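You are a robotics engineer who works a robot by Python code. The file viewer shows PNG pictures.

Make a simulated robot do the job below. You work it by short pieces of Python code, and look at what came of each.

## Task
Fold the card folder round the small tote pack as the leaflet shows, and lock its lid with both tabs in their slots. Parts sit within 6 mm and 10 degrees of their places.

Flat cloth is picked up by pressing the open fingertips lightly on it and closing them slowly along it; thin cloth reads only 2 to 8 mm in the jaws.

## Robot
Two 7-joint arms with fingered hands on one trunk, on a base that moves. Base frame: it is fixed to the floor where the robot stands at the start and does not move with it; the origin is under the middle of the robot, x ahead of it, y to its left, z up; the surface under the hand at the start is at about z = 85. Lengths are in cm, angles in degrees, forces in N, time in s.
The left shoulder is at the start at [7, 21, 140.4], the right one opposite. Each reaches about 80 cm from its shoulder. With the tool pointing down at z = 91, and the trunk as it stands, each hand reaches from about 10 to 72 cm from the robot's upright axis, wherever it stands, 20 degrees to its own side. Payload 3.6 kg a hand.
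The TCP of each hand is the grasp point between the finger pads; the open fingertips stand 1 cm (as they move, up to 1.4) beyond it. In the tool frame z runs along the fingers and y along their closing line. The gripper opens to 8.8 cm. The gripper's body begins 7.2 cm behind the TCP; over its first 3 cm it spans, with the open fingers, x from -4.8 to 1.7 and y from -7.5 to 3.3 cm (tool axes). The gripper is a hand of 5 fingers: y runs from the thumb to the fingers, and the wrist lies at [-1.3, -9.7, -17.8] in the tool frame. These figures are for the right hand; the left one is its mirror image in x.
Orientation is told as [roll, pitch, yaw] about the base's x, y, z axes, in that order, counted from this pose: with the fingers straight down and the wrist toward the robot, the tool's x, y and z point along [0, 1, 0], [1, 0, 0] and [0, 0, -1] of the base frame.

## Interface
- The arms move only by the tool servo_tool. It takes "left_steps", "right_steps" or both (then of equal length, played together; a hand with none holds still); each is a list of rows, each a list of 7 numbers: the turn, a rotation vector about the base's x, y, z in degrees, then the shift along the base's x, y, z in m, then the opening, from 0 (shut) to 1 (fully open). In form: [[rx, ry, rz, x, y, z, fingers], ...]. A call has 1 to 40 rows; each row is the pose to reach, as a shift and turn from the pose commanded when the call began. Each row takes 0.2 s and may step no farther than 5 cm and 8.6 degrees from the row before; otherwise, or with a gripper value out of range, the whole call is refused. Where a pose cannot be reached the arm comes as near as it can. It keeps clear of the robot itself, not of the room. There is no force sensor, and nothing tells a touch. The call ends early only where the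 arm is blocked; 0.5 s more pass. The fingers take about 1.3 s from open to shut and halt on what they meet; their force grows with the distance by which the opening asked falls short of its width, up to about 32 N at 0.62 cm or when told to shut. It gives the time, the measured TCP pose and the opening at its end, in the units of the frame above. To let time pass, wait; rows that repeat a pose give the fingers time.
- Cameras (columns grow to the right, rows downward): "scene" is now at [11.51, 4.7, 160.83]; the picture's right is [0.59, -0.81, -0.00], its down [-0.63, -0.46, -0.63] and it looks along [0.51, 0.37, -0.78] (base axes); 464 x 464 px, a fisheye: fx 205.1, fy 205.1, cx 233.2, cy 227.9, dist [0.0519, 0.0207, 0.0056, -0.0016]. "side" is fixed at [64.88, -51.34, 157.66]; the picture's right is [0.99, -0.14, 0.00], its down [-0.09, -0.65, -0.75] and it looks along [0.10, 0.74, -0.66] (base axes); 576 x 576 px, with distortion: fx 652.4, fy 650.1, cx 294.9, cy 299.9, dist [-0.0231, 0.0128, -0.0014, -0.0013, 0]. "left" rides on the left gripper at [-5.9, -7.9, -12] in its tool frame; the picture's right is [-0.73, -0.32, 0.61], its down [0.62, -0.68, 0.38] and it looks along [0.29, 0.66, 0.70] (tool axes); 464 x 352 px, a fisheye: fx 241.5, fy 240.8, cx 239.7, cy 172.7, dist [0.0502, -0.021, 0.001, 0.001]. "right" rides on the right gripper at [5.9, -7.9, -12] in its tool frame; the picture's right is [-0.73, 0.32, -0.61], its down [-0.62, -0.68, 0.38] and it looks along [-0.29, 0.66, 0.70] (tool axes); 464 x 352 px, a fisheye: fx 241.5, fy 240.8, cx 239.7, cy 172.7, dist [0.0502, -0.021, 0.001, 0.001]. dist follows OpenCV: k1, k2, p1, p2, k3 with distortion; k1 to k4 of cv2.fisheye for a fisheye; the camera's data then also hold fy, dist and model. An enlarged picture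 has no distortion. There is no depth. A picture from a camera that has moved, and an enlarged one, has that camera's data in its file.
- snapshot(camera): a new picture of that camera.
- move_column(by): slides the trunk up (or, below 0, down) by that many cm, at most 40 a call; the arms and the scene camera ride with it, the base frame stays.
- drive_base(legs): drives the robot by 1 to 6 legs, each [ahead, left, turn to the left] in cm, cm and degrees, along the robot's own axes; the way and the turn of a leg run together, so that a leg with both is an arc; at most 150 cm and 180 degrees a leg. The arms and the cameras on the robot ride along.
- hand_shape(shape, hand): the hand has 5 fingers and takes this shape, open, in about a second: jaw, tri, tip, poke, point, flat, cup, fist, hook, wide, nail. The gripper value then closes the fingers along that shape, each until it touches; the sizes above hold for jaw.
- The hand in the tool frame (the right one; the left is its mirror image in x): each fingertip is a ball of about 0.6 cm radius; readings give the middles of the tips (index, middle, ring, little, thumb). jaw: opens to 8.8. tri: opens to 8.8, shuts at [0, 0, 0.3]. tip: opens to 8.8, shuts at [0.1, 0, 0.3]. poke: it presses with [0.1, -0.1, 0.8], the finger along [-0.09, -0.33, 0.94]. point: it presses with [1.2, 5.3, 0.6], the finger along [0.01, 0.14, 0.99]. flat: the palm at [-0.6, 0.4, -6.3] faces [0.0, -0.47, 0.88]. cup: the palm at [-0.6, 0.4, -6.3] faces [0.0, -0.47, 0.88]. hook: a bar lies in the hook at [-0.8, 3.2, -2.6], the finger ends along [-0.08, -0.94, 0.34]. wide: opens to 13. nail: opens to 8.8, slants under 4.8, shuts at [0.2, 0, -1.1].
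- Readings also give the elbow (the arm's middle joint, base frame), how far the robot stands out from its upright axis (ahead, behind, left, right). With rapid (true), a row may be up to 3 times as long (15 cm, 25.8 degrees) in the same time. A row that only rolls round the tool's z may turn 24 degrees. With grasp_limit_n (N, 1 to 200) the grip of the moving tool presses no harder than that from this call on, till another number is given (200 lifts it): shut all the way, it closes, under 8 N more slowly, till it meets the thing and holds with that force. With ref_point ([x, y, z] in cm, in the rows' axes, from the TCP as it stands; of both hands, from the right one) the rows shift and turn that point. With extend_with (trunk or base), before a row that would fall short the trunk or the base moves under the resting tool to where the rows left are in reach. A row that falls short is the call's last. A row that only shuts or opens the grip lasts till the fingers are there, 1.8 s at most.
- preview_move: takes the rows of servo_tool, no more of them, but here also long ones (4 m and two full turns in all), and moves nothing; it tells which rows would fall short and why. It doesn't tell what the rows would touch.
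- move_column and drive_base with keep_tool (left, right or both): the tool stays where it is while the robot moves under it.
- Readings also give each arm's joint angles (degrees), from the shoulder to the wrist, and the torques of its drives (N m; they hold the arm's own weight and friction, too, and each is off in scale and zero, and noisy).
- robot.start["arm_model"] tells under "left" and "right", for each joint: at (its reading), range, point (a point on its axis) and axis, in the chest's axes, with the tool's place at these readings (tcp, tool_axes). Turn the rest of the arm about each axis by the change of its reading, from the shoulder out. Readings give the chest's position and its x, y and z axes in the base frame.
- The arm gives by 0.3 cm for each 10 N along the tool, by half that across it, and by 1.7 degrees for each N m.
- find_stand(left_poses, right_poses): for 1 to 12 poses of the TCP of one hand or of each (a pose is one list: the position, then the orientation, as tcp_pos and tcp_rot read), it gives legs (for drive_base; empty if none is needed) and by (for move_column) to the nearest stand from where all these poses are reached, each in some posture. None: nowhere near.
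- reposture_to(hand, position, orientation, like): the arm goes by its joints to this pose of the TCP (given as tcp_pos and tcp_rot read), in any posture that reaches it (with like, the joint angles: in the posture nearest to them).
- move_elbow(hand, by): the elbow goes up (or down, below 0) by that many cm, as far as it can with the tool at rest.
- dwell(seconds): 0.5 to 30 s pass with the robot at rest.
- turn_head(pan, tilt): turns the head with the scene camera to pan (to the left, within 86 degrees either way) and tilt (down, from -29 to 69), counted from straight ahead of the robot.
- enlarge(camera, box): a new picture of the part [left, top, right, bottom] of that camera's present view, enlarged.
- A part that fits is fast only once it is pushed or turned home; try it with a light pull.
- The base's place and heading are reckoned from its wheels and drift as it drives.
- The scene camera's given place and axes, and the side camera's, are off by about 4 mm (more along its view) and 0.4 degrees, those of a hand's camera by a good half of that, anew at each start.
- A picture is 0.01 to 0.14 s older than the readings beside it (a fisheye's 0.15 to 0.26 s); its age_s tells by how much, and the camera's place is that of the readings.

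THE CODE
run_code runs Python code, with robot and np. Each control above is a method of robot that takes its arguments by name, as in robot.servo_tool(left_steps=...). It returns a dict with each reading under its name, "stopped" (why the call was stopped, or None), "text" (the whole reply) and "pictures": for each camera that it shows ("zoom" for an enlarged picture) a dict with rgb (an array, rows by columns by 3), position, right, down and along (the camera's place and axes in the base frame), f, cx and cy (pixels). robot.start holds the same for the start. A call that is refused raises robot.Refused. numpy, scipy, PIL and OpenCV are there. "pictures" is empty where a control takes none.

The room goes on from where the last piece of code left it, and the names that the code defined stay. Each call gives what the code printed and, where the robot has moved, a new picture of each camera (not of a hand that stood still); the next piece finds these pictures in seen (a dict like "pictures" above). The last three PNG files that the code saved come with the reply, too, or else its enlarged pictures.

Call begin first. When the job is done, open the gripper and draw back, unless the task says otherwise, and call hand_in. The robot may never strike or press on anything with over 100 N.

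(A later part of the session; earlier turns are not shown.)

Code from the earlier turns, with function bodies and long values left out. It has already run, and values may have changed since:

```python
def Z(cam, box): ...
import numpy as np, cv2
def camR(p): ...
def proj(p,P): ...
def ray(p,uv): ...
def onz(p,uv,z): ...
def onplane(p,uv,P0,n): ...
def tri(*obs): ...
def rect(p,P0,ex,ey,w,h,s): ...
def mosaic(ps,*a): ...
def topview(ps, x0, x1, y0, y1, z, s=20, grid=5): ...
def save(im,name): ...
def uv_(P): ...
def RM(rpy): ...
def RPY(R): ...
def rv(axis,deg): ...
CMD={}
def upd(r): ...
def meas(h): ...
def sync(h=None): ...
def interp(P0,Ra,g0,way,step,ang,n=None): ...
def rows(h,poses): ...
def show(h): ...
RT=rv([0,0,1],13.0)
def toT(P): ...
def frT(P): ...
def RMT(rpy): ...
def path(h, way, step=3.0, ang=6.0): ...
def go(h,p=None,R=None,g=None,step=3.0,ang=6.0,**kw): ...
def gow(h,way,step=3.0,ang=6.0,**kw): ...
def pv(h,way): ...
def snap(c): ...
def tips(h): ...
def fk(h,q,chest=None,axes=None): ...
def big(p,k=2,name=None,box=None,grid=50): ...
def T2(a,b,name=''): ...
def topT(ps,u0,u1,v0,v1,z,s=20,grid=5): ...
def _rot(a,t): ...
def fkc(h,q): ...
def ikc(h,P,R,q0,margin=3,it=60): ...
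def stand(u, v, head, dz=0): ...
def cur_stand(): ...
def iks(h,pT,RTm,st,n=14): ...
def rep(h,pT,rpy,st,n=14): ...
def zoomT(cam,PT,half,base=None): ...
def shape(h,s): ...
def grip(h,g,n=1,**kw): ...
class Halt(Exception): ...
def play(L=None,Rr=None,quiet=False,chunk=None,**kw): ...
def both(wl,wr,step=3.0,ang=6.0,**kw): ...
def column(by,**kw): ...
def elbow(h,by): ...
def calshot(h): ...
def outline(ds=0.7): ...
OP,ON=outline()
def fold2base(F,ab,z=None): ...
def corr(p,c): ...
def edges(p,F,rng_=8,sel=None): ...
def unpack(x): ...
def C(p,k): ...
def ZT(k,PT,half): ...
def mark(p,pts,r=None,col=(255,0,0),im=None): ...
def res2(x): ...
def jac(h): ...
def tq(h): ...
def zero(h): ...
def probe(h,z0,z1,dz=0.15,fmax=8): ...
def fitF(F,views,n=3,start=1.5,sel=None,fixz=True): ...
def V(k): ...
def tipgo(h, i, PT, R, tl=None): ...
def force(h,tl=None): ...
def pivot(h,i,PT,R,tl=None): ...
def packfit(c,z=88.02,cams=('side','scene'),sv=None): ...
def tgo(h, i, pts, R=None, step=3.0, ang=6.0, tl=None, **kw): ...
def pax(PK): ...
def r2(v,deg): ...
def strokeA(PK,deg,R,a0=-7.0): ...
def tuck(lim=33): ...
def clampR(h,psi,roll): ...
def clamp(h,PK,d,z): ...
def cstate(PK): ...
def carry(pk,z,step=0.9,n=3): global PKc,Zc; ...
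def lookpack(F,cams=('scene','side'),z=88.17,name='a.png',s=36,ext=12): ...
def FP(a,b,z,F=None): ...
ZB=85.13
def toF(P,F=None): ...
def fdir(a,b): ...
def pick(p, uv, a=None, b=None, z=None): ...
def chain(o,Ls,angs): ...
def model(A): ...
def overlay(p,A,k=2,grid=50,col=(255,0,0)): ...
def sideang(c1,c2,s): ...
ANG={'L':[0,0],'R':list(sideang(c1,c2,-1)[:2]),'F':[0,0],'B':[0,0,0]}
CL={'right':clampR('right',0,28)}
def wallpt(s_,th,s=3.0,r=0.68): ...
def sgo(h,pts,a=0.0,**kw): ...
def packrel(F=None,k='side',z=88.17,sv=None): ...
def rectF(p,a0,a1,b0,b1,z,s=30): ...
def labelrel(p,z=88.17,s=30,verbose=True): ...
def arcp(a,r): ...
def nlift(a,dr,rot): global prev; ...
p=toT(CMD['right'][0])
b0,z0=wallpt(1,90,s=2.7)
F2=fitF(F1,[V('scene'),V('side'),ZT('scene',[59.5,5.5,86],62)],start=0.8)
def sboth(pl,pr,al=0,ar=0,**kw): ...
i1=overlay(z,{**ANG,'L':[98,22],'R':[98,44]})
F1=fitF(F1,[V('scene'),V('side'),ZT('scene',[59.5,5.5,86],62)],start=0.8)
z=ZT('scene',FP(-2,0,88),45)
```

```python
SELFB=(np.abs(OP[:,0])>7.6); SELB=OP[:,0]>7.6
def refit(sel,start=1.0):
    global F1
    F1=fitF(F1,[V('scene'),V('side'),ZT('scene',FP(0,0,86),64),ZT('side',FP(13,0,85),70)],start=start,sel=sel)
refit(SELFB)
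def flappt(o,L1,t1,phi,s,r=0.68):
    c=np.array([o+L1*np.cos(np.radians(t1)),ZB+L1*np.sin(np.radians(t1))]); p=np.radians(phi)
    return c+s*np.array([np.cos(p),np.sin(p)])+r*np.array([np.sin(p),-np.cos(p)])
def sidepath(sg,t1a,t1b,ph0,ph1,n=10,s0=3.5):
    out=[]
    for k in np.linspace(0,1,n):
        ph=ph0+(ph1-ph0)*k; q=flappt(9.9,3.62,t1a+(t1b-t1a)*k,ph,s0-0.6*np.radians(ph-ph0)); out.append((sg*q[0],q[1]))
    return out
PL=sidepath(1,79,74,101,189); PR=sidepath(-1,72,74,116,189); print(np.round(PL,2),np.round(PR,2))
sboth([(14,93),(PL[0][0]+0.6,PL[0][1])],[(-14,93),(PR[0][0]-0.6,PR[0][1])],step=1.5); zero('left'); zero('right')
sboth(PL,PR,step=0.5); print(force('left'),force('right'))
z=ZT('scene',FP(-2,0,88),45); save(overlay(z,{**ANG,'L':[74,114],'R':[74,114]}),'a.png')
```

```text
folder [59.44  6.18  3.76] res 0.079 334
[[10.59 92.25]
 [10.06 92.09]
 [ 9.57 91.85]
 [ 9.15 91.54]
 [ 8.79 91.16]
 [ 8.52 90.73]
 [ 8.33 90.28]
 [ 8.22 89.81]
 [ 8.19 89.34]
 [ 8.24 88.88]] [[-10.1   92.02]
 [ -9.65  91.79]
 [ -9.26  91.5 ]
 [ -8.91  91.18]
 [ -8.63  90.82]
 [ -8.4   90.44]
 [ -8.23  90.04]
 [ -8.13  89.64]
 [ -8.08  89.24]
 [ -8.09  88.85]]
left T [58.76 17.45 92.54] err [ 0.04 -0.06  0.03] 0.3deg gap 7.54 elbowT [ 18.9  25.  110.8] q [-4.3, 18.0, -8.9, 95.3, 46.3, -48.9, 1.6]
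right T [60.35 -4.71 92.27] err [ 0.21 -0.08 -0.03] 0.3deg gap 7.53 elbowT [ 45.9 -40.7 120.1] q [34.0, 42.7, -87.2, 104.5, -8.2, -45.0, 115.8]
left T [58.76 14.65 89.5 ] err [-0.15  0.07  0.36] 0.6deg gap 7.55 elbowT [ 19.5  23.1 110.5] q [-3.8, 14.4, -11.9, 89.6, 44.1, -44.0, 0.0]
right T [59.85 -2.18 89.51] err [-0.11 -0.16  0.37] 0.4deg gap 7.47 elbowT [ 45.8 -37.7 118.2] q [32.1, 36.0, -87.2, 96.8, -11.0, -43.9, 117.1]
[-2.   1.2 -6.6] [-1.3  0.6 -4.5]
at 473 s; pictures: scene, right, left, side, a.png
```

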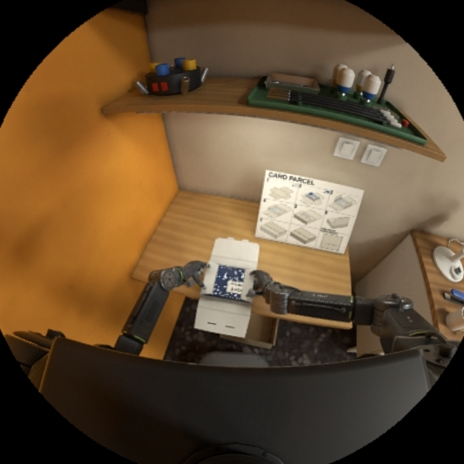

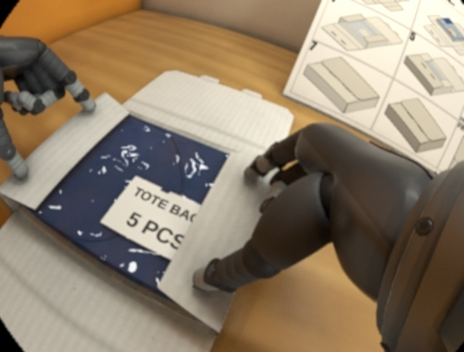

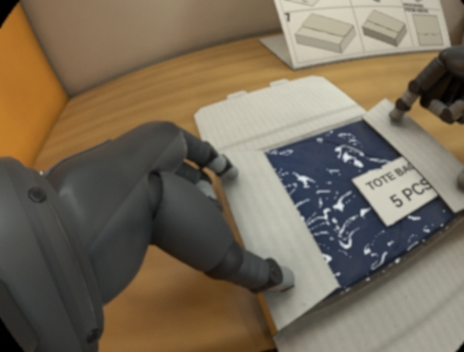

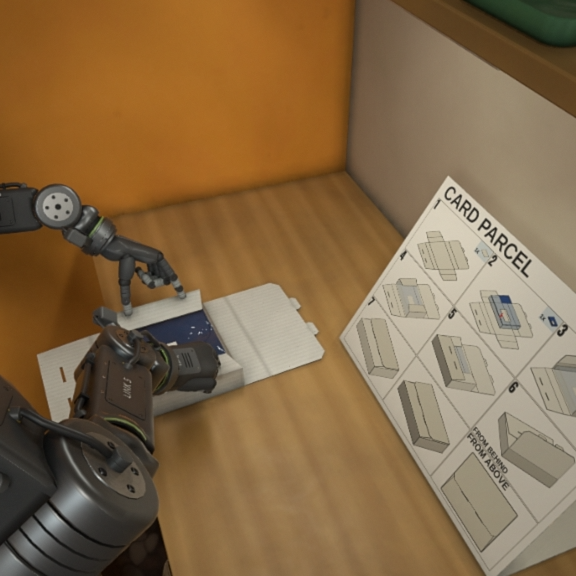

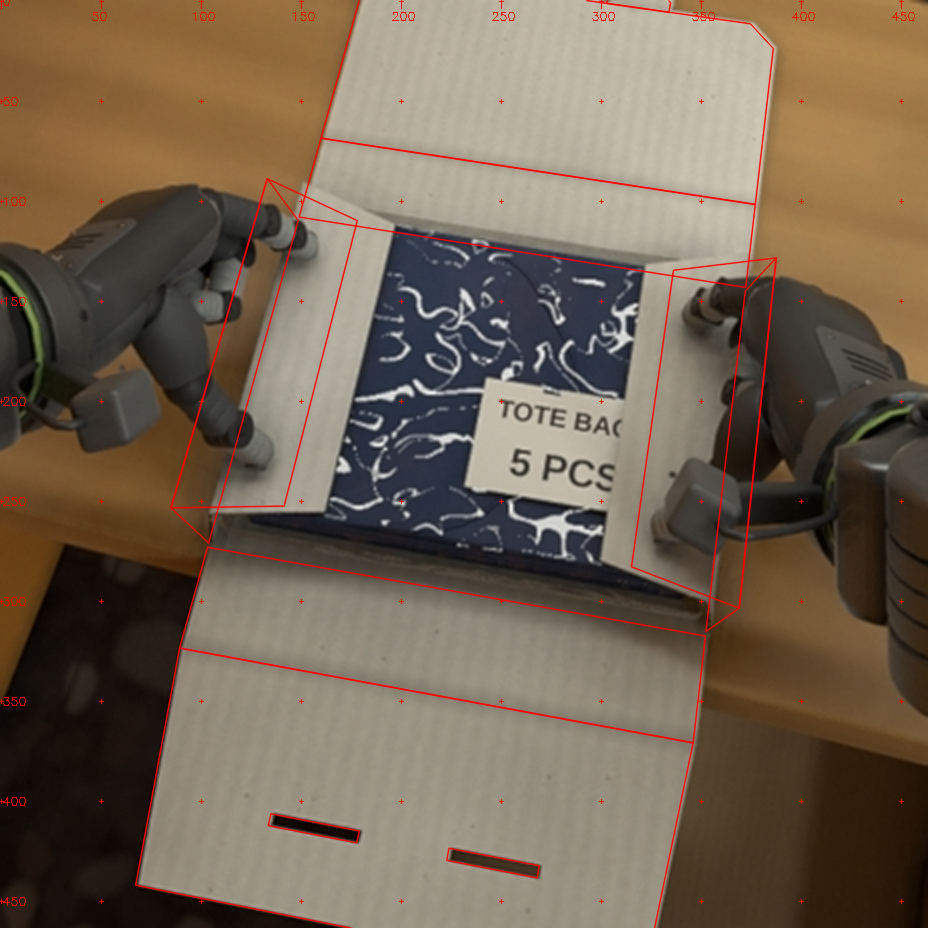

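```python
sboth([(8.6,88.7),(9.2,88.65),(9.9,88.6)],[(-8.3,88.7),(-8.7,88.65),(-9.1,88.6)],step=0.25); print(force('left'),force('right'))
z=ZT('scene',FP(-2,0,88),45); i1=overlay(z,{**ANG,'L':[74,114],'R':[74,114]})
robot.dwell(seconds=2)
sboth([(10.0,90),(11.5,92),(16,94)],[(-9.3,90),(-11,92),(-16,94)],step=0.6)
refit(SELFB); labelrel(ZT('scene',FP(-2,-3.5,88),24))
z=ZT('scene',FP(-2,0,88),45); save(np.hstack([i1,overlay(z,{**ANG,'L':[78,78],'R':[72,78]})]),'a.png')
```

```text
left T [58.55 16.22 89.18] err [-0.26 -0.01  0.32] 0.5deg gap 7.32 elbowT [ 19.7  24.1 110.7] q [-3.1, 16.2, -11.5, 88.3, 46.8, -44.0, -1.7]
right T [59.95 -2.95 89.39] err [-0.08  0.08  0.5 ] 0.4deg gap 7.72 elbowT [ 45.5 -38.5 118.3] q [31.8, 37.5, -86.7, 97.1, -11.1, -42.7, 117.2]
[-2.4 -2.5 -3.4] [-1.9 -2.  -8.7]
left T [58.28 22.43 94.33] err [-0.12  0.12  0.07] 0.2deg gap 7.55 elbowT [ 18.5  28.1 112.2] q [-3.8, 23.8, -5.3, 95.7, 54.0, -51.5, -1.1]
right T [60.36 -9.84 94.23] err [-0.12  0.08 -0.06] 0.2deg gap 7.34 elbowT [ 44.7 -45.1 123.4] q [34.9, 53.0, -87.5, 111.2, -7.9, -41.6, 117.1]
folder [59.44  6.16  3.81] res 0.077 326
pack offset [ 0.02 -0.23 -0.34] score 933
at 482 s; pictures: scene, right, left, side, a.png
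```

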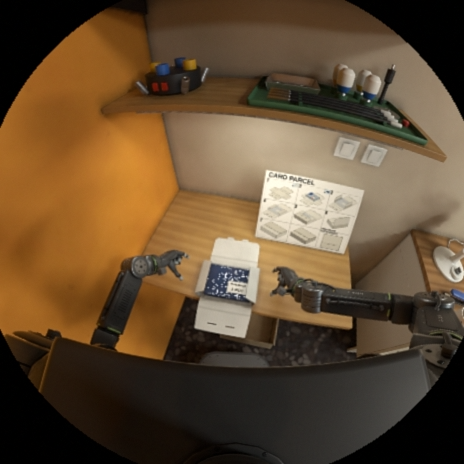

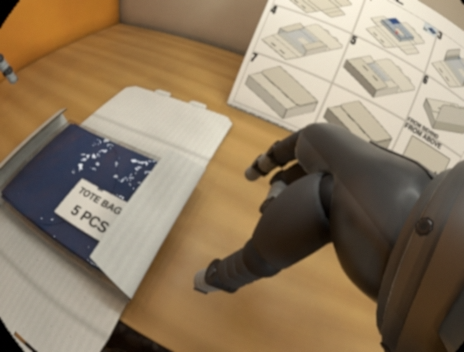

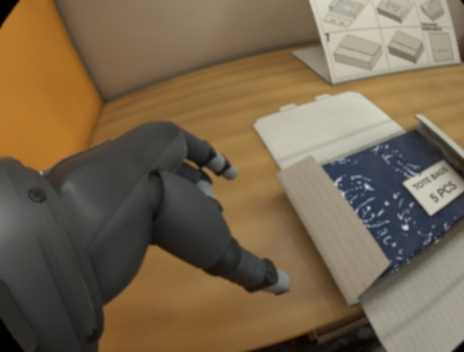

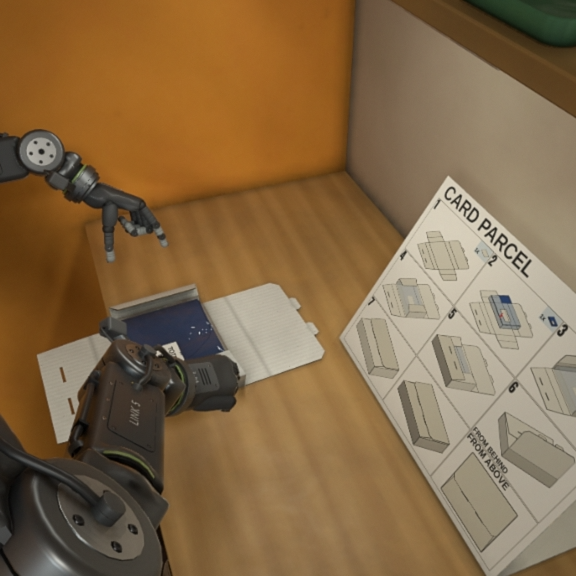

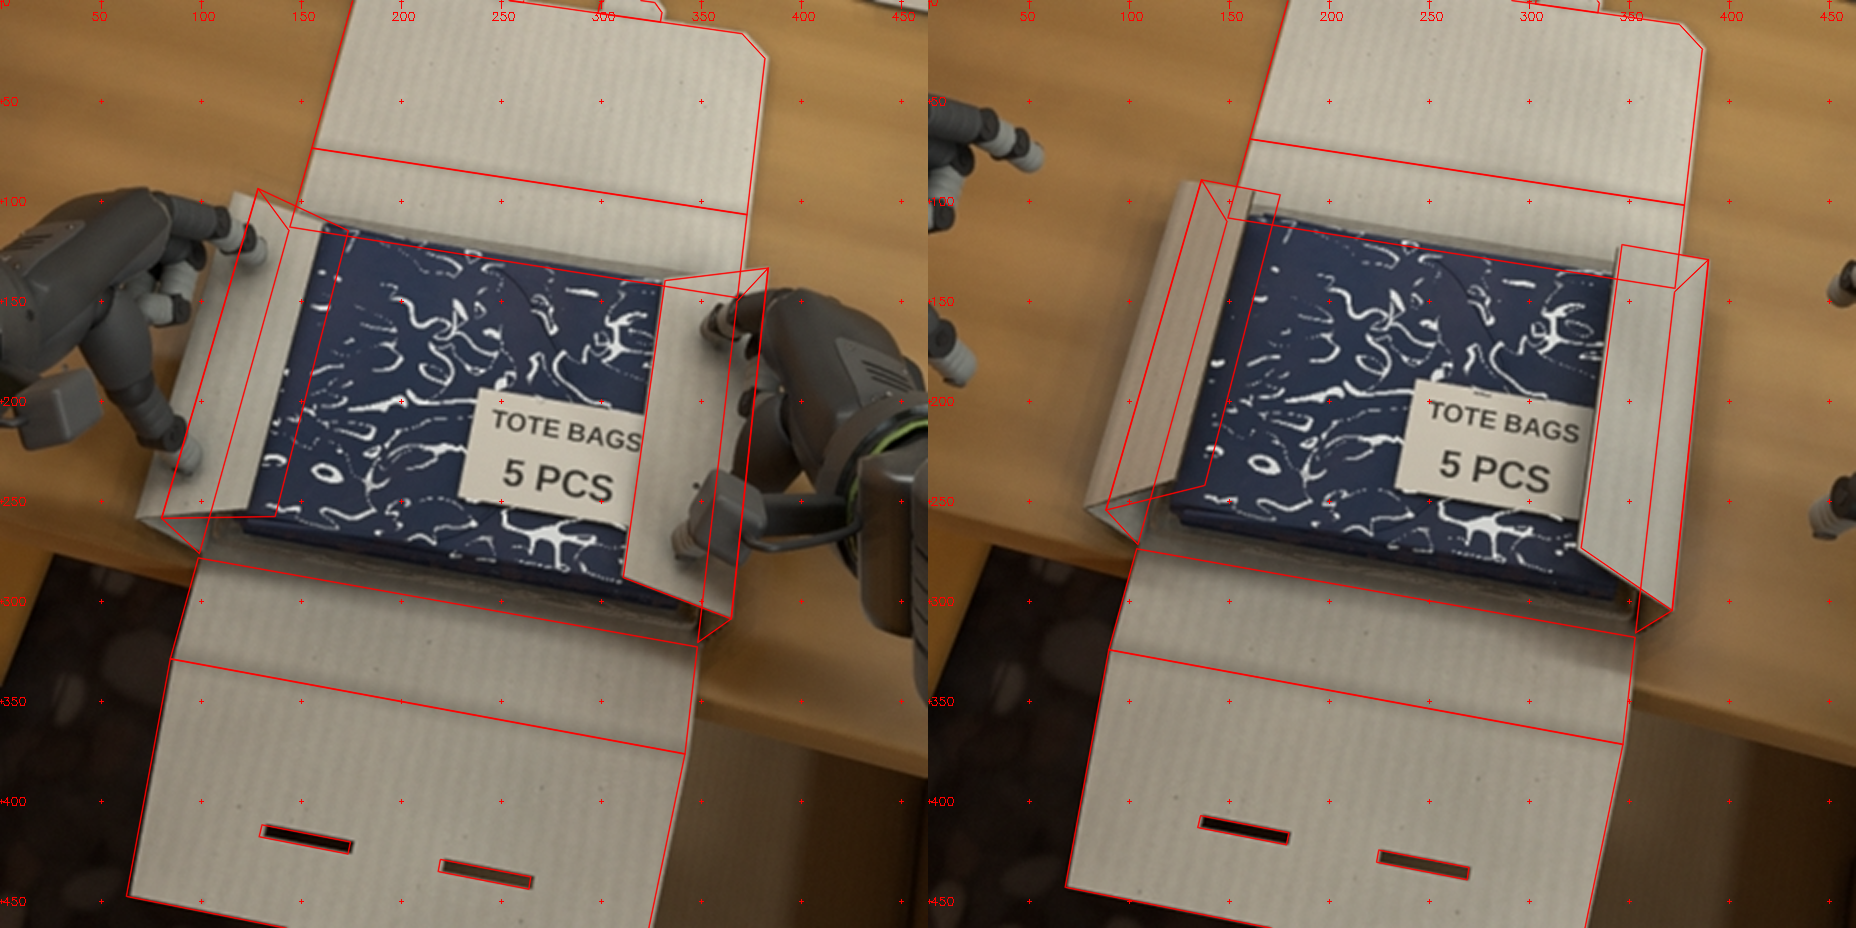

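```python
c1=pick(z,(78.5,254),a=-7.2); c2=pick(z,(124,241),a=-6.2); print(c1,c2,sideang(c1,c2,1))
sboth([(15,88),(13.2,87.0),wallpt(1,62,s=2.6)],[(-15,88),(-12.5,86.5),wallpt(-1,70,s=1.3)],step=1); zero('left'); zero('right')
sboth([wallpt(1,75,s=2.7),wallpt(1,90,s=2.7)],[wallpt(-1,82,s=1.3),wallpt(-1,88,s=1.3)],step=0.4,quiet=True); print(force('left'),force('right'))
b0,z0=wallpt(1,90,s=2.7)
for k in range(2,10):
    sgo('left',[(b0-0.25*k,z0-0.03*k)],quiet=True); f=force('left'); print(k,f,force('right'),toF(tips('left')[0]).round(2))
    if -f[1]>11: break
robot.dwell(seconds=2)
refit(SELFB)
z=ZT('scene',FP(-2,0,88),45); save(overlay(z,{**ANG,'L':[108,80],'R':[90,78]}),'a.png')
```

```text
[-7.2  11.49 88.4 ] [-6.2   7.95 90.12] (np.float64(64.1), np.float64(90.0), np.float64(3.64), np.float64(3.94))
left T [58.41 18.09 87.39] err [-0.27  0.08  0.03] 0.2deg gap 7.55 elbowT [ 19.8  24.5 111. ] q [-2.6, 17.1, -10.4, 83.5, 52.5, -41.7, -8.4]
right T [60.09 -4.98 86.61] err [-0.07 -0.04  0.2 ] 0.2deg gap 7.34 elbowT [ 44.6 -38.9 117.6] q [28.9, 37.8, -86.0, 92.2, -16.5, -37.9, 121.1]
[ 0.9 -1.2 -0.3] [ 0.8  1.6 -1.4]
2 [ 1.3 -2.  -0.9] [-0.2  0.4  0.8] [ 4.19 10.19 87.74]
3 [ 0.8 -2.6  0.1] [-0.6  0.7  1.3] [ 4.14 10.05 87.97]
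4 [-0.  -3.6 -0.2] [-1.   1.9  1.3] [ 4.15  9.64 87.84]
5 [ 1.7 -5.7 -2.4] [-0.   4.1  0.2] [ 4.16  9.57 87.73]
6 [ 0.7 -7.8 -2.9] [-1.1  5.4  0.6] [ 4.2   9.54 87.71]
7 [  0.2 -10.7  -0.9] [-1.7  8.4  0.1] [ 4.25  9.45 87.78]
8 [ -0.6 -13.6   1.4] [-0.9 11.7 -0.9] [ 4.27  9.24 87.69]
folder [59.59  5.72  3.92] res 0.076 326
at 494 s; pictures: scene, right, left, side, a.png
```

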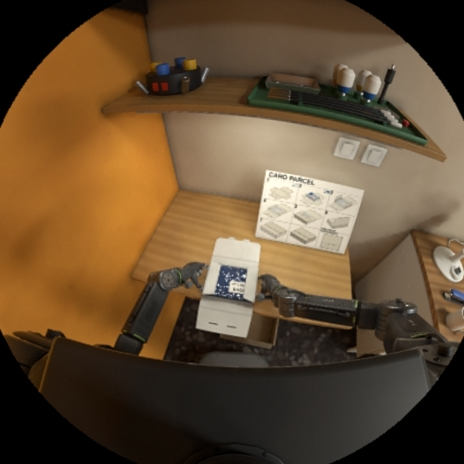

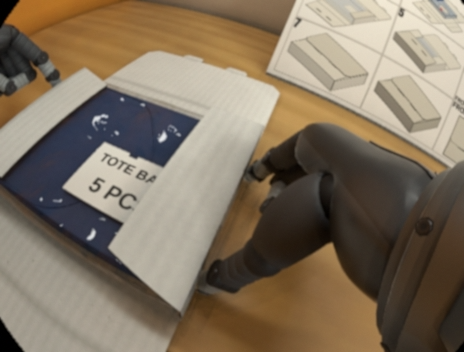

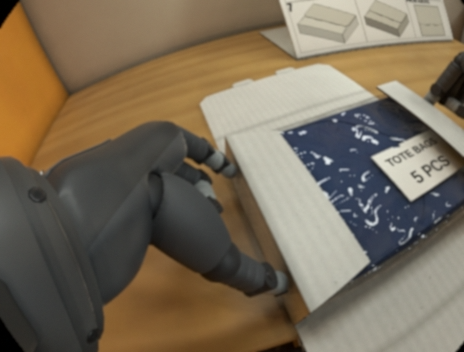

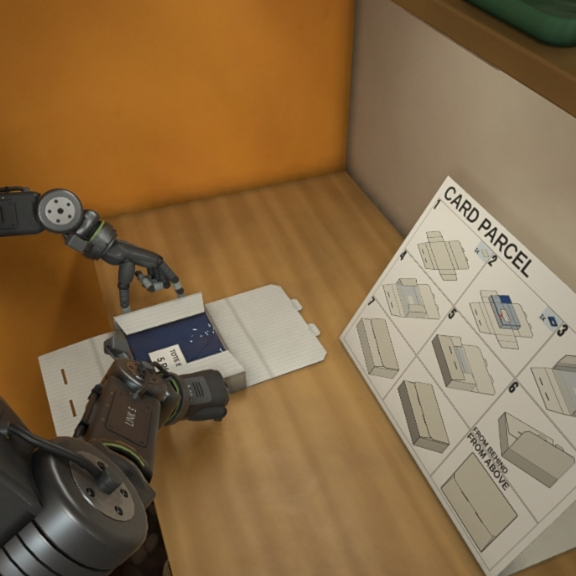

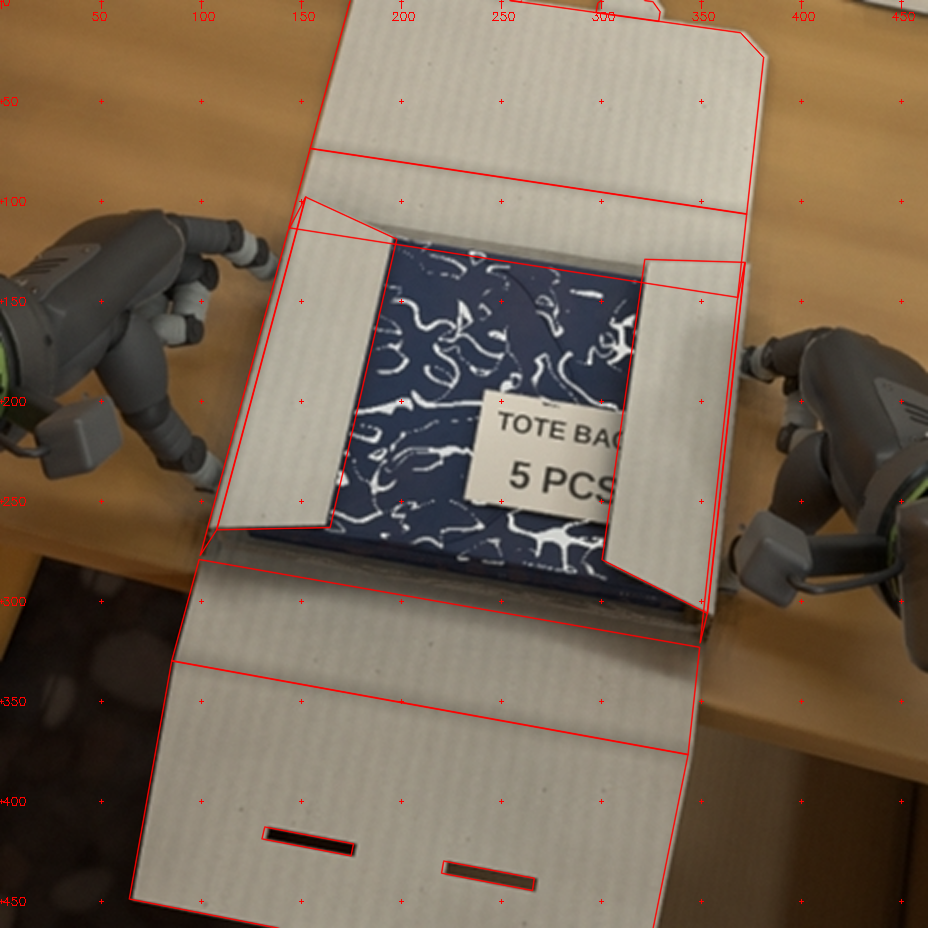

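```python
sboth([(10.8,87.7),(11.7,87.3),(11.2,86.5),wallpt(1,88,s=1.3)],[(-11.0,86.6),(-12,87.0),(-11.6,87.7),wallpt(-1,90,s=2.7)],step=0.35,quiet=True); print(force('left'),force('right'))
b0,z0=wallpt(-1,90,s=2.7)
for k in range(2,10):
    sgo('right',[(b0+0.25*k,z0-0.03*k)],quiet=True); f=force('right'); print(k,force('left'),f,toF(tips('right')[0]).round(2))
    if f[1]>11: break
robot.dwell(seconds=2)
refit(SELFB)
z=ZT('scene',FP(-2,0,88),45); i1=overlay(z,{**ANG,'L':[90,85],'R':[108,78]})
sboth([(11.0,86.7),(12,87.0),(11.7,87.8),(10.6,87.85),(10.1,87.85)],[(-10.6,87.8),(-11.6,87.8),(-11.6,87.8),(-10.6,87.85),(-9.95,87.85)],step=0.3); print(force('left'),force('right'))
sboth([(11,87.8),(12.5,87.8),(16,89),(19,93)],[(-11,87.8),(-12.5,87.8),(-16,89),(-19,93)],step=0.6)
refit(SELFB); labelrel(ZT('scene',FP(-2,-3.5,88),24))
z=ZT('scene',FP(-2,0,88),45); save(np.hstack([i1,overlay(z,{**ANG,'L':[76,85],'R':[74,78]})]),'a.png')
```

```text
[ 1.  -1.3 -0.7] [0.3 0.2 0.7]
2 [ 1.2 -1.2 -0.5] [ 0.9  1.2 -0.9] [  4.5  -10.03  87.77]
3 [ 0.2 -1.3  0.2] [-0.5  1.2 -0.3] [ 4.27 -9.94 88.06]
4 [ 1.  -1.7 -0. ] [-0.   3.3 -1.9] [ 4.3  -9.82 87.9 ]
5 [-0.1 -3.3  0.7] [ 0.5  6.9 -4. ] [ 4.33 -9.58 87.9 ]
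6 [ 0.7 -5.5  1. ] [-1.1  8.  -3. ] [ 4.34 -9.5  87.99]
7 [ 0.7 -7.8  1.7] [-2.   9.5 -1.5] [ 4.36 -9.36 88.13]
8 [ -0.3 -10.    3.5] [-2.9 13.2 -3.9] [ 4.18 -9.24 87.54]
folder [59.98  6.74  3.76] res 0.079 321
left T [59.23 17.07 88.1 ] err [-0.11  0.09 -0.01] 0.2deg gap 7.68 elbowT [ 20.2  24.3 110.4] q [-1.9, 15.6, -10.5, 84.6, 49.4, -43.0, -6.1]
right T [60.58 -3.64 88.32] err [-0.05 -0.32  0.18] 0.2deg gap 7.91 elbowT [ 45.  -38.3 118.2] q [31.6, 37.0, -86.9, 94.3, -12.5, -40.7, 118.5]
[ 0.6 -2.7 -0.2] [ 0.   2.4 -0.5]
left T [58.5  25.85 93.12] err [-0.26 -0.01 -0.14] 0.1deg gap 7.39 elbowT [ 19.5  29.7 112.6] q [-1.7, 26.6, -4.6, 89.1, 61.0, -50.2, -7.5]
right T [ 61.12 -12.36  93.3 ] err [-0.11 -0.01  0.01] 0.3deg gap 7.52 elbowT [ 44.1 -46.1 124. ] q [32.8, 55.5, -85.6, 108.8, -8.8, -36.5, 116.9]
folder [60.55  6.9   3.44] res 0.087 327
pack offset [ 0.07 -0.02 -0.75] score 893
at 514 s; pictures: scene, right, left, side, a.png
```

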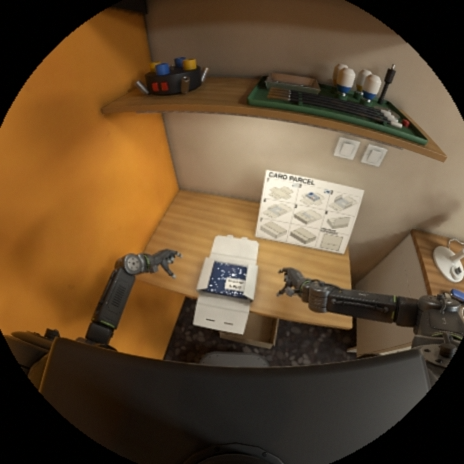

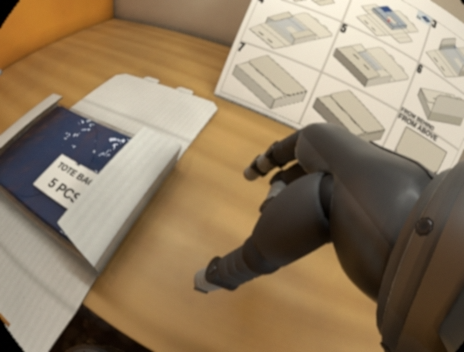

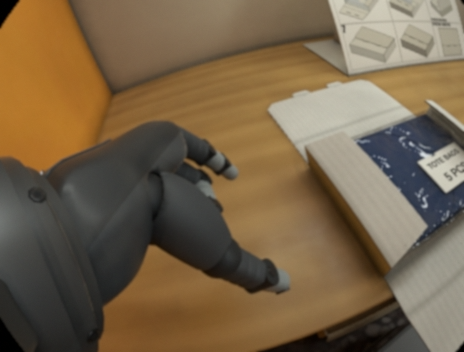

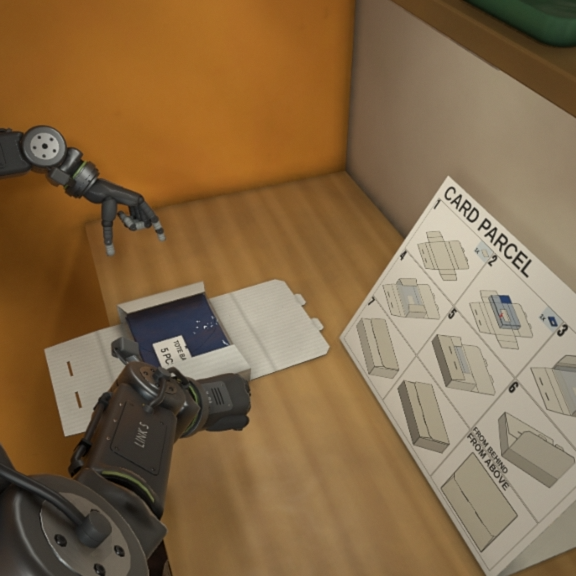

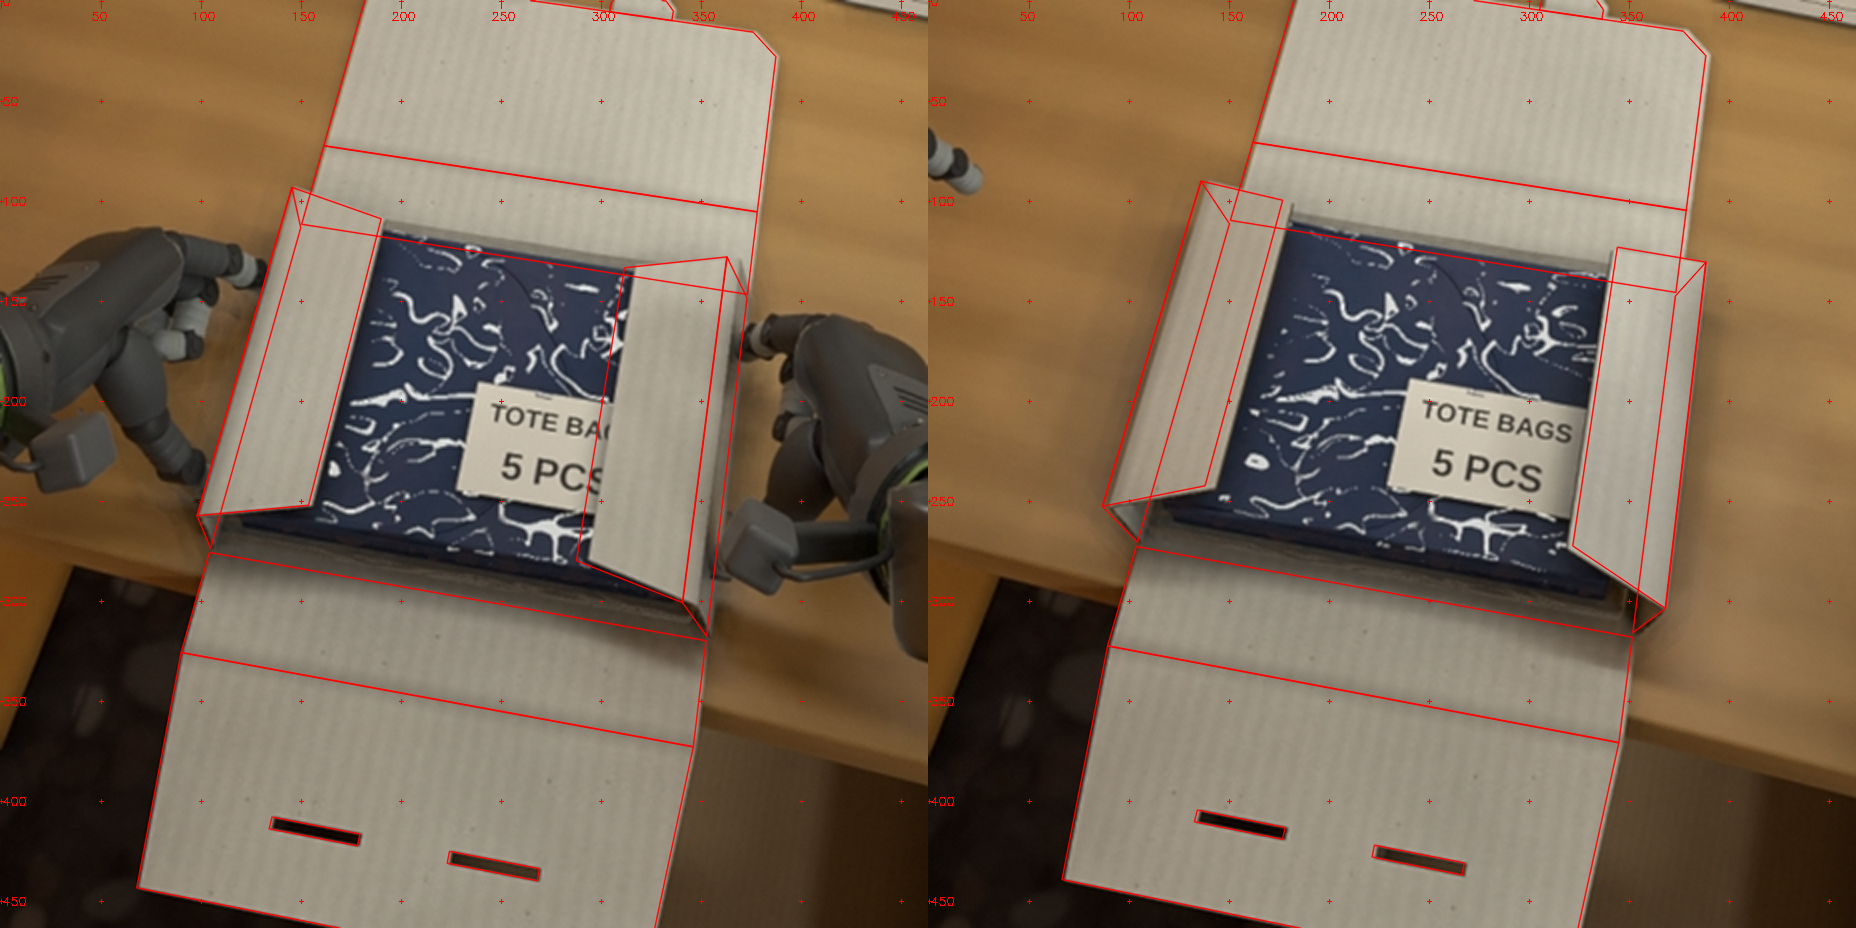

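```python
ANG={'L':[80,87],'R':[75,80],'F':[0,0],'B':[0,0,0]}
grip('left',0.68); 
Rh,tlh=clampR('left',0,0); 
def Rhold(yaw): return rv([0,0,1],yaw)@Rh
st=cur_stand(); R=Rhold(-75+F1[2]); rep('left',tipgo('left',0,FP(4.6,0.3,88.6),R,tlh),RT.T@R,st,8)
R50,tl50=clampR('right',F1[2],50); rep('right',tipgo('right',0,FP(-14,-8,83),R50),RT.T@R50,st,8)
tgo('left',0,[(FP(2,10,97),Rhold(-30)),(FP(4.6,0.3,95),Rhold(-75+F1[2])),FP(4.6,0.3,89.6)],tl=tlh,ang=5)
p=toT(CMD['left'][0]); probe('left',p[2]-0.6,p[2]-2.0,dz=0.15,fmax=8)
print(toF(tips('left')[0]),toF(tips('left')[4]))
```

```text
left [65.1  7.5 88.9] [ -0.  -0. -71.] 6 elbow [ 35.  18. 113.] [ 38.  27. 118.] q [ 24.   0. -17.  59.  43. -71. -78.] [  38.   18.  -61.   59. -101.   50.  116.]
right [42.8 -2.4 83.2] [50. -0.  3.] 8 elbow [ 26. -38. 112.] [ 19. -34. 112.] q [-13.  28. -57.  86. -90. -19. 169.] [-27.  15. -31.  86. -22.   4.  82.]
left T [64.91  7.5  89.74] err [-0.22  0.04 -0.13] 0.4deg gap 6.13 elbowT [ 35.8  24.3 114.6] q [29.4, 12.8, -41.4, 63.1, 62.6, -61.3, -66.0]
89.12 meas 89.13 tips z [88.79 93.13 93.71 94.27 88.76] F [ 0.2 -0.   0.2]
88.97 meas 88.86 tips z [88.52 92.86 93.44 94.   88.49] F [ 0.1  0.  -0. ]
88.82 meas 88.85 tips z [88.51 92.85 93.43 93.99 88.63] F [ 0.7  0.5 -3.4]
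88.67 meas 88.85 tips z [88.55 92.85 93.43 93.99 88.59] F [ 0.4  0.9 -5.5]
88.52 meas 88.84 tips z [88.53 92.84 93.43 93.98 88.58] F [-1.9  1.2 -6. ]
88.37 meas 88.83 tips z [88.52 92.83 93.42 93.97 88.57] F [ -1.7   1.  -10.4]
[ 5.52992937 -3.17512021 88.51631906] [ 3.59923852  3.86506105 88.57359541]
at 526 s; pictures: scene, left, side
```

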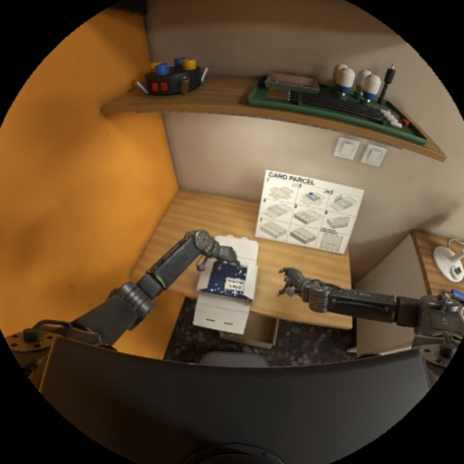

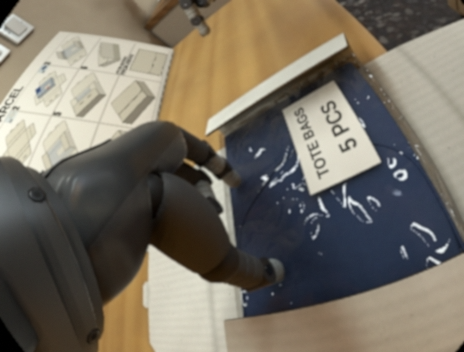

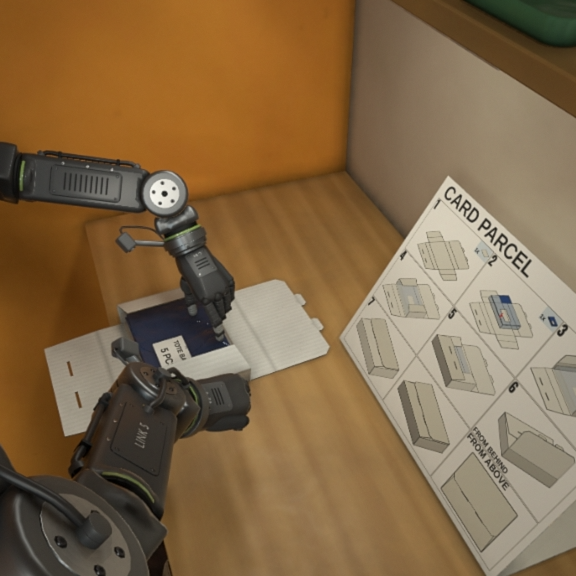

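```python
p=toT(CMD['left'][0]); go('left',p+[0,0,-0.2],quiet=True); print(force('left'))
grip('right',0.95)
def Rr_(roll): return clampR('right',F1[2],roll)[0]
R50=Rr_(50)
def fpt(t1,t2,s,r=0.68):
    q=flappt(7.37,3.9,t1,t1+t2,s,r); return -q[0],q[1]
tgo('right',0,[(FP(-8,-19,95),Rr_(35)),(FP(-15.5,-15,90),R50),FP(-15.5,-13,82.4),FP(-15.5,-8.0,82.4)],step=2)
zero('right'); ims=[snap('right')['rgb']]
pts=[]
for t1 in (0,10,20,30,40,50,60):
    t2=min(t1*0.5,13); a,z_=fpt(t1,t2,4.2); pts.append(FP(a,-8.0,z_-1.3*np.cos(np.radians(t1+t2))))
tgo('right',0,pts[:4],step=0.7); print(force('right',0)); ims.append(snap('right')['rgb'])
tgo('right',0,pts[4:],step=0.7); print(force('right',0)); ims.append(snap('right')['rgb'])
save(np.hstack(ims),'a.png')
z=ZT('side',FP(-6,0,89),75); save(overlay(z,{**ANG,'F':[60,13]}),'b.png')
```

```text
[ -2.    2.3 -14.9]
right T [40.73 -2.48 82.59] err [-0.1  -0.03  0.01] 0.2deg gap 7.77 elbowT [ 17.3 -33.3 112.9] q [-29.7, 13.1, -29.3, 85.2, -23.5, 6.0, 80.7]
right T [42.1  -2.36 88.84] err [0.05 0.01 0.17] 0.3deg gap 7.5 elbowT [ 17.6 -36.7 114. ] q [-31.6, 20.3, -33.1, 102.2, -20.0, -6.5, 82.2]
[ 0.4 -3.6  2.9]
right T [45.81 -2.24 92.33] err [-0.1   0.07  0.06] 0.1deg gap 7.54 elbowT [ 21.3 -39.5 114.1] q [-25.3, 26.9, -37.1, 109.4, -17.0, -15.4, 87.2]
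[ 1.3 -6.   3.6]
at 546 s; pictures: scene, right, left, side, a.png, b.png
```

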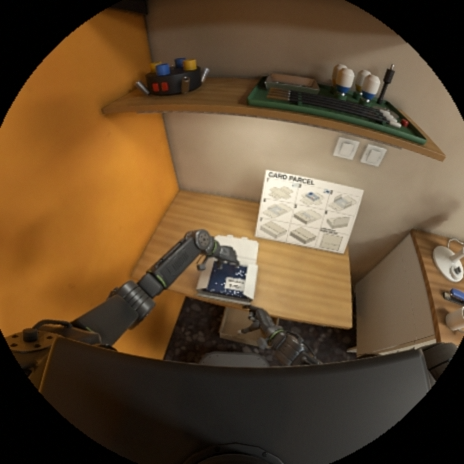

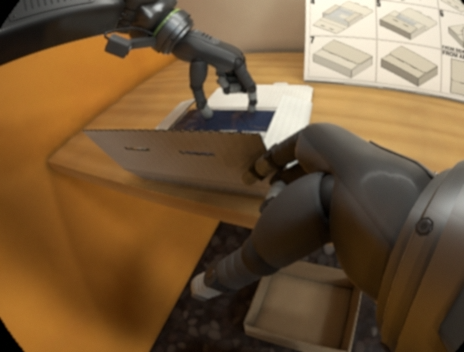

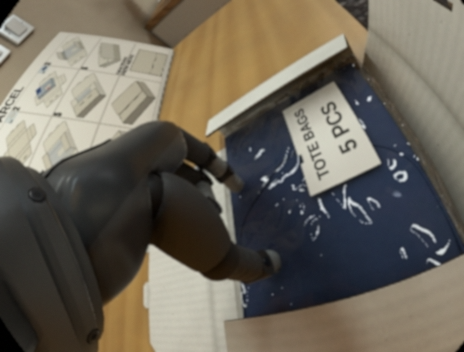

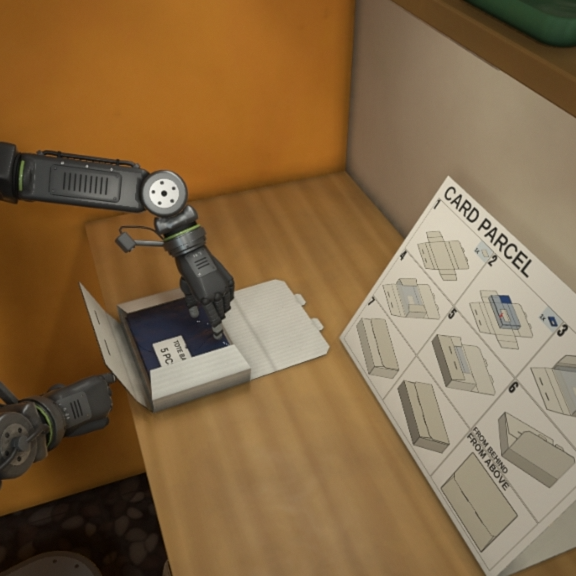

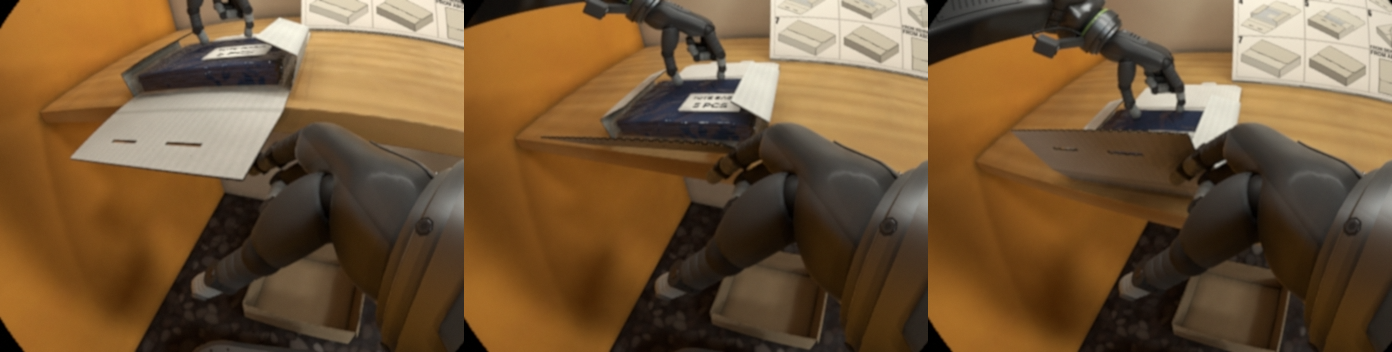

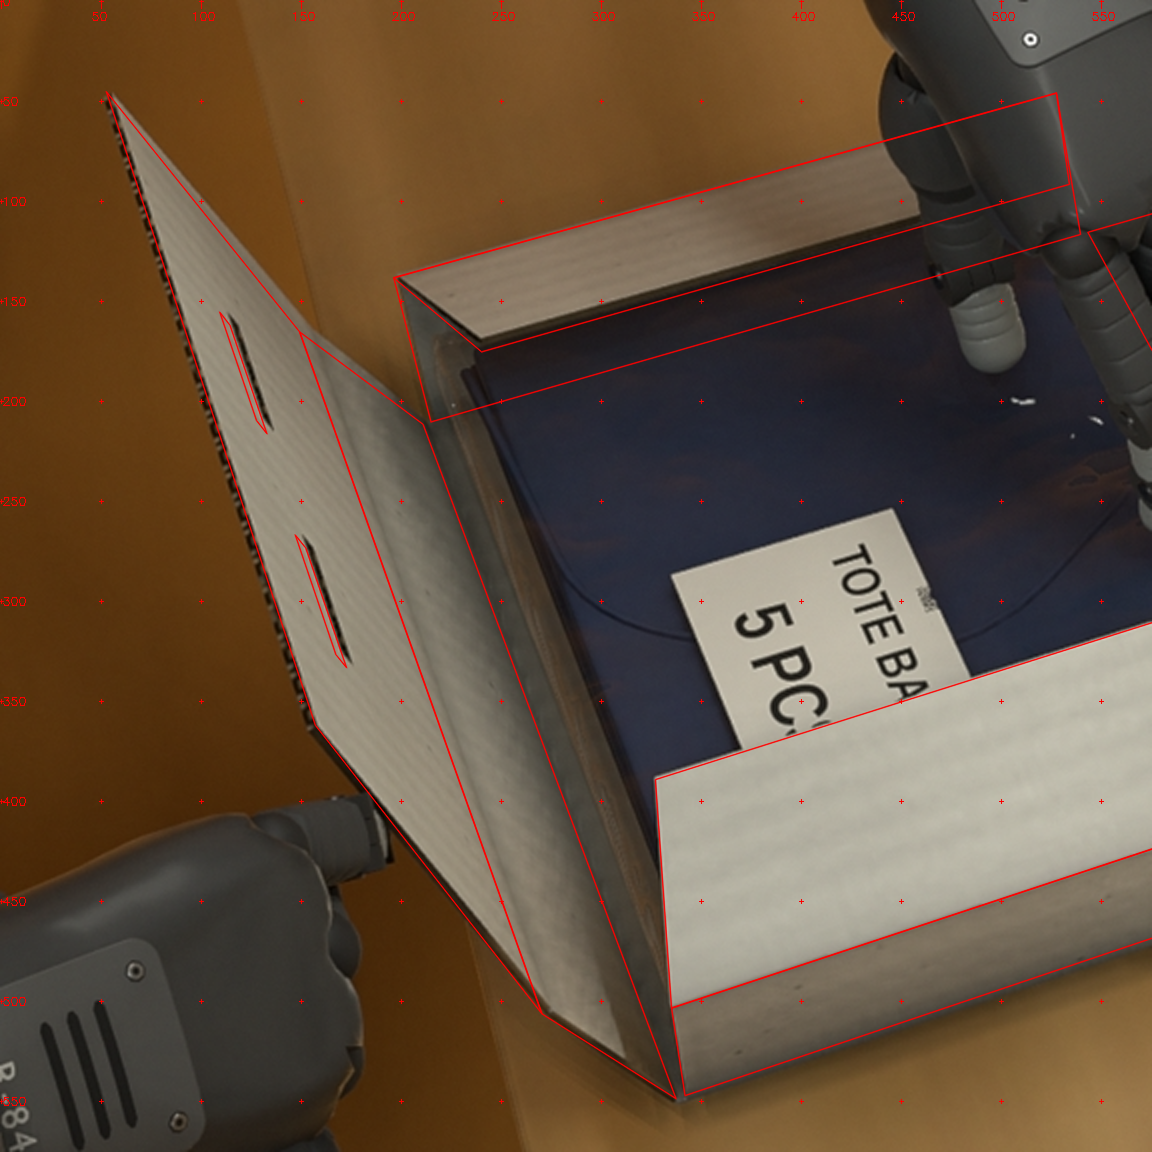

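```python
def fw(t1,s=3.1,r=0.68):
    t=np.radians(t1); return -(7.37+s*np.cos(t)+r*np.sin(t)), ZB+s*np.sin(t)-r*np.cos(t)
def FPaz(az,b): return FP(az[0],b,az[1])
tgo('right',0,[FPaz(fpt(70,10,3.5),-8),FPaz(fpt(78,6,1.5),-7.7),FPaz(fw(82),-7.3)],step=0.6,quiet=True)
tgo('right',0,[(FPaz(fw(82),-1),Rr_(25))],step=0.7,ang=3)
z=ZT('side',FP(-6,0,89),75); i1=overlay(z,{**ANG,'F':[82,0]},k=1)
for t in (88,92,96,100,104,108,112):
    tgo('right',0,[FPaz(fw(t),-1)],step=0.4,quiet=True); f=force('right',0); print(t,f,toF(tips('right')[0]).round(2))
    if f[0]>10: break
z=ZT('side',FP(-6,0,89),75); i2=overlay(z,{**ANG,'F':[98,0]}); save(i2,'b.png')
```

```text
right T [48.5   5.08 88.66] err [0.09 0.03 0.22] 0.3deg gap 7.57 elbowT [ 23.9 -28.5 110.2] q [-13.7, 7.8, -45.5, 98.8, -31.4, -45.6, 76.5]
88 [ 5.1  0.1 -0.1] [-8.14 -1.04 88.57]
92 [ 6.6  0.8 -2.2] [-7.91 -1.23 88.41]
96 [ 7.3  3.  -2.8] [-7.59 -1.12 88.51]
100 [5.1 0.8 0.7] [-7.73 -1.05 88.41]
104 [ 8.6  3.  -4.1] [-7.59 -1.04 88.48]
108 [10.   1.7 -3.9] [-7.48 -0.99 88.44]
112 [15.9  3.7 -4.3] [-7.49 -1.23 88.48]
at 561 s; pictures: scene, right, left, side, b.png
```

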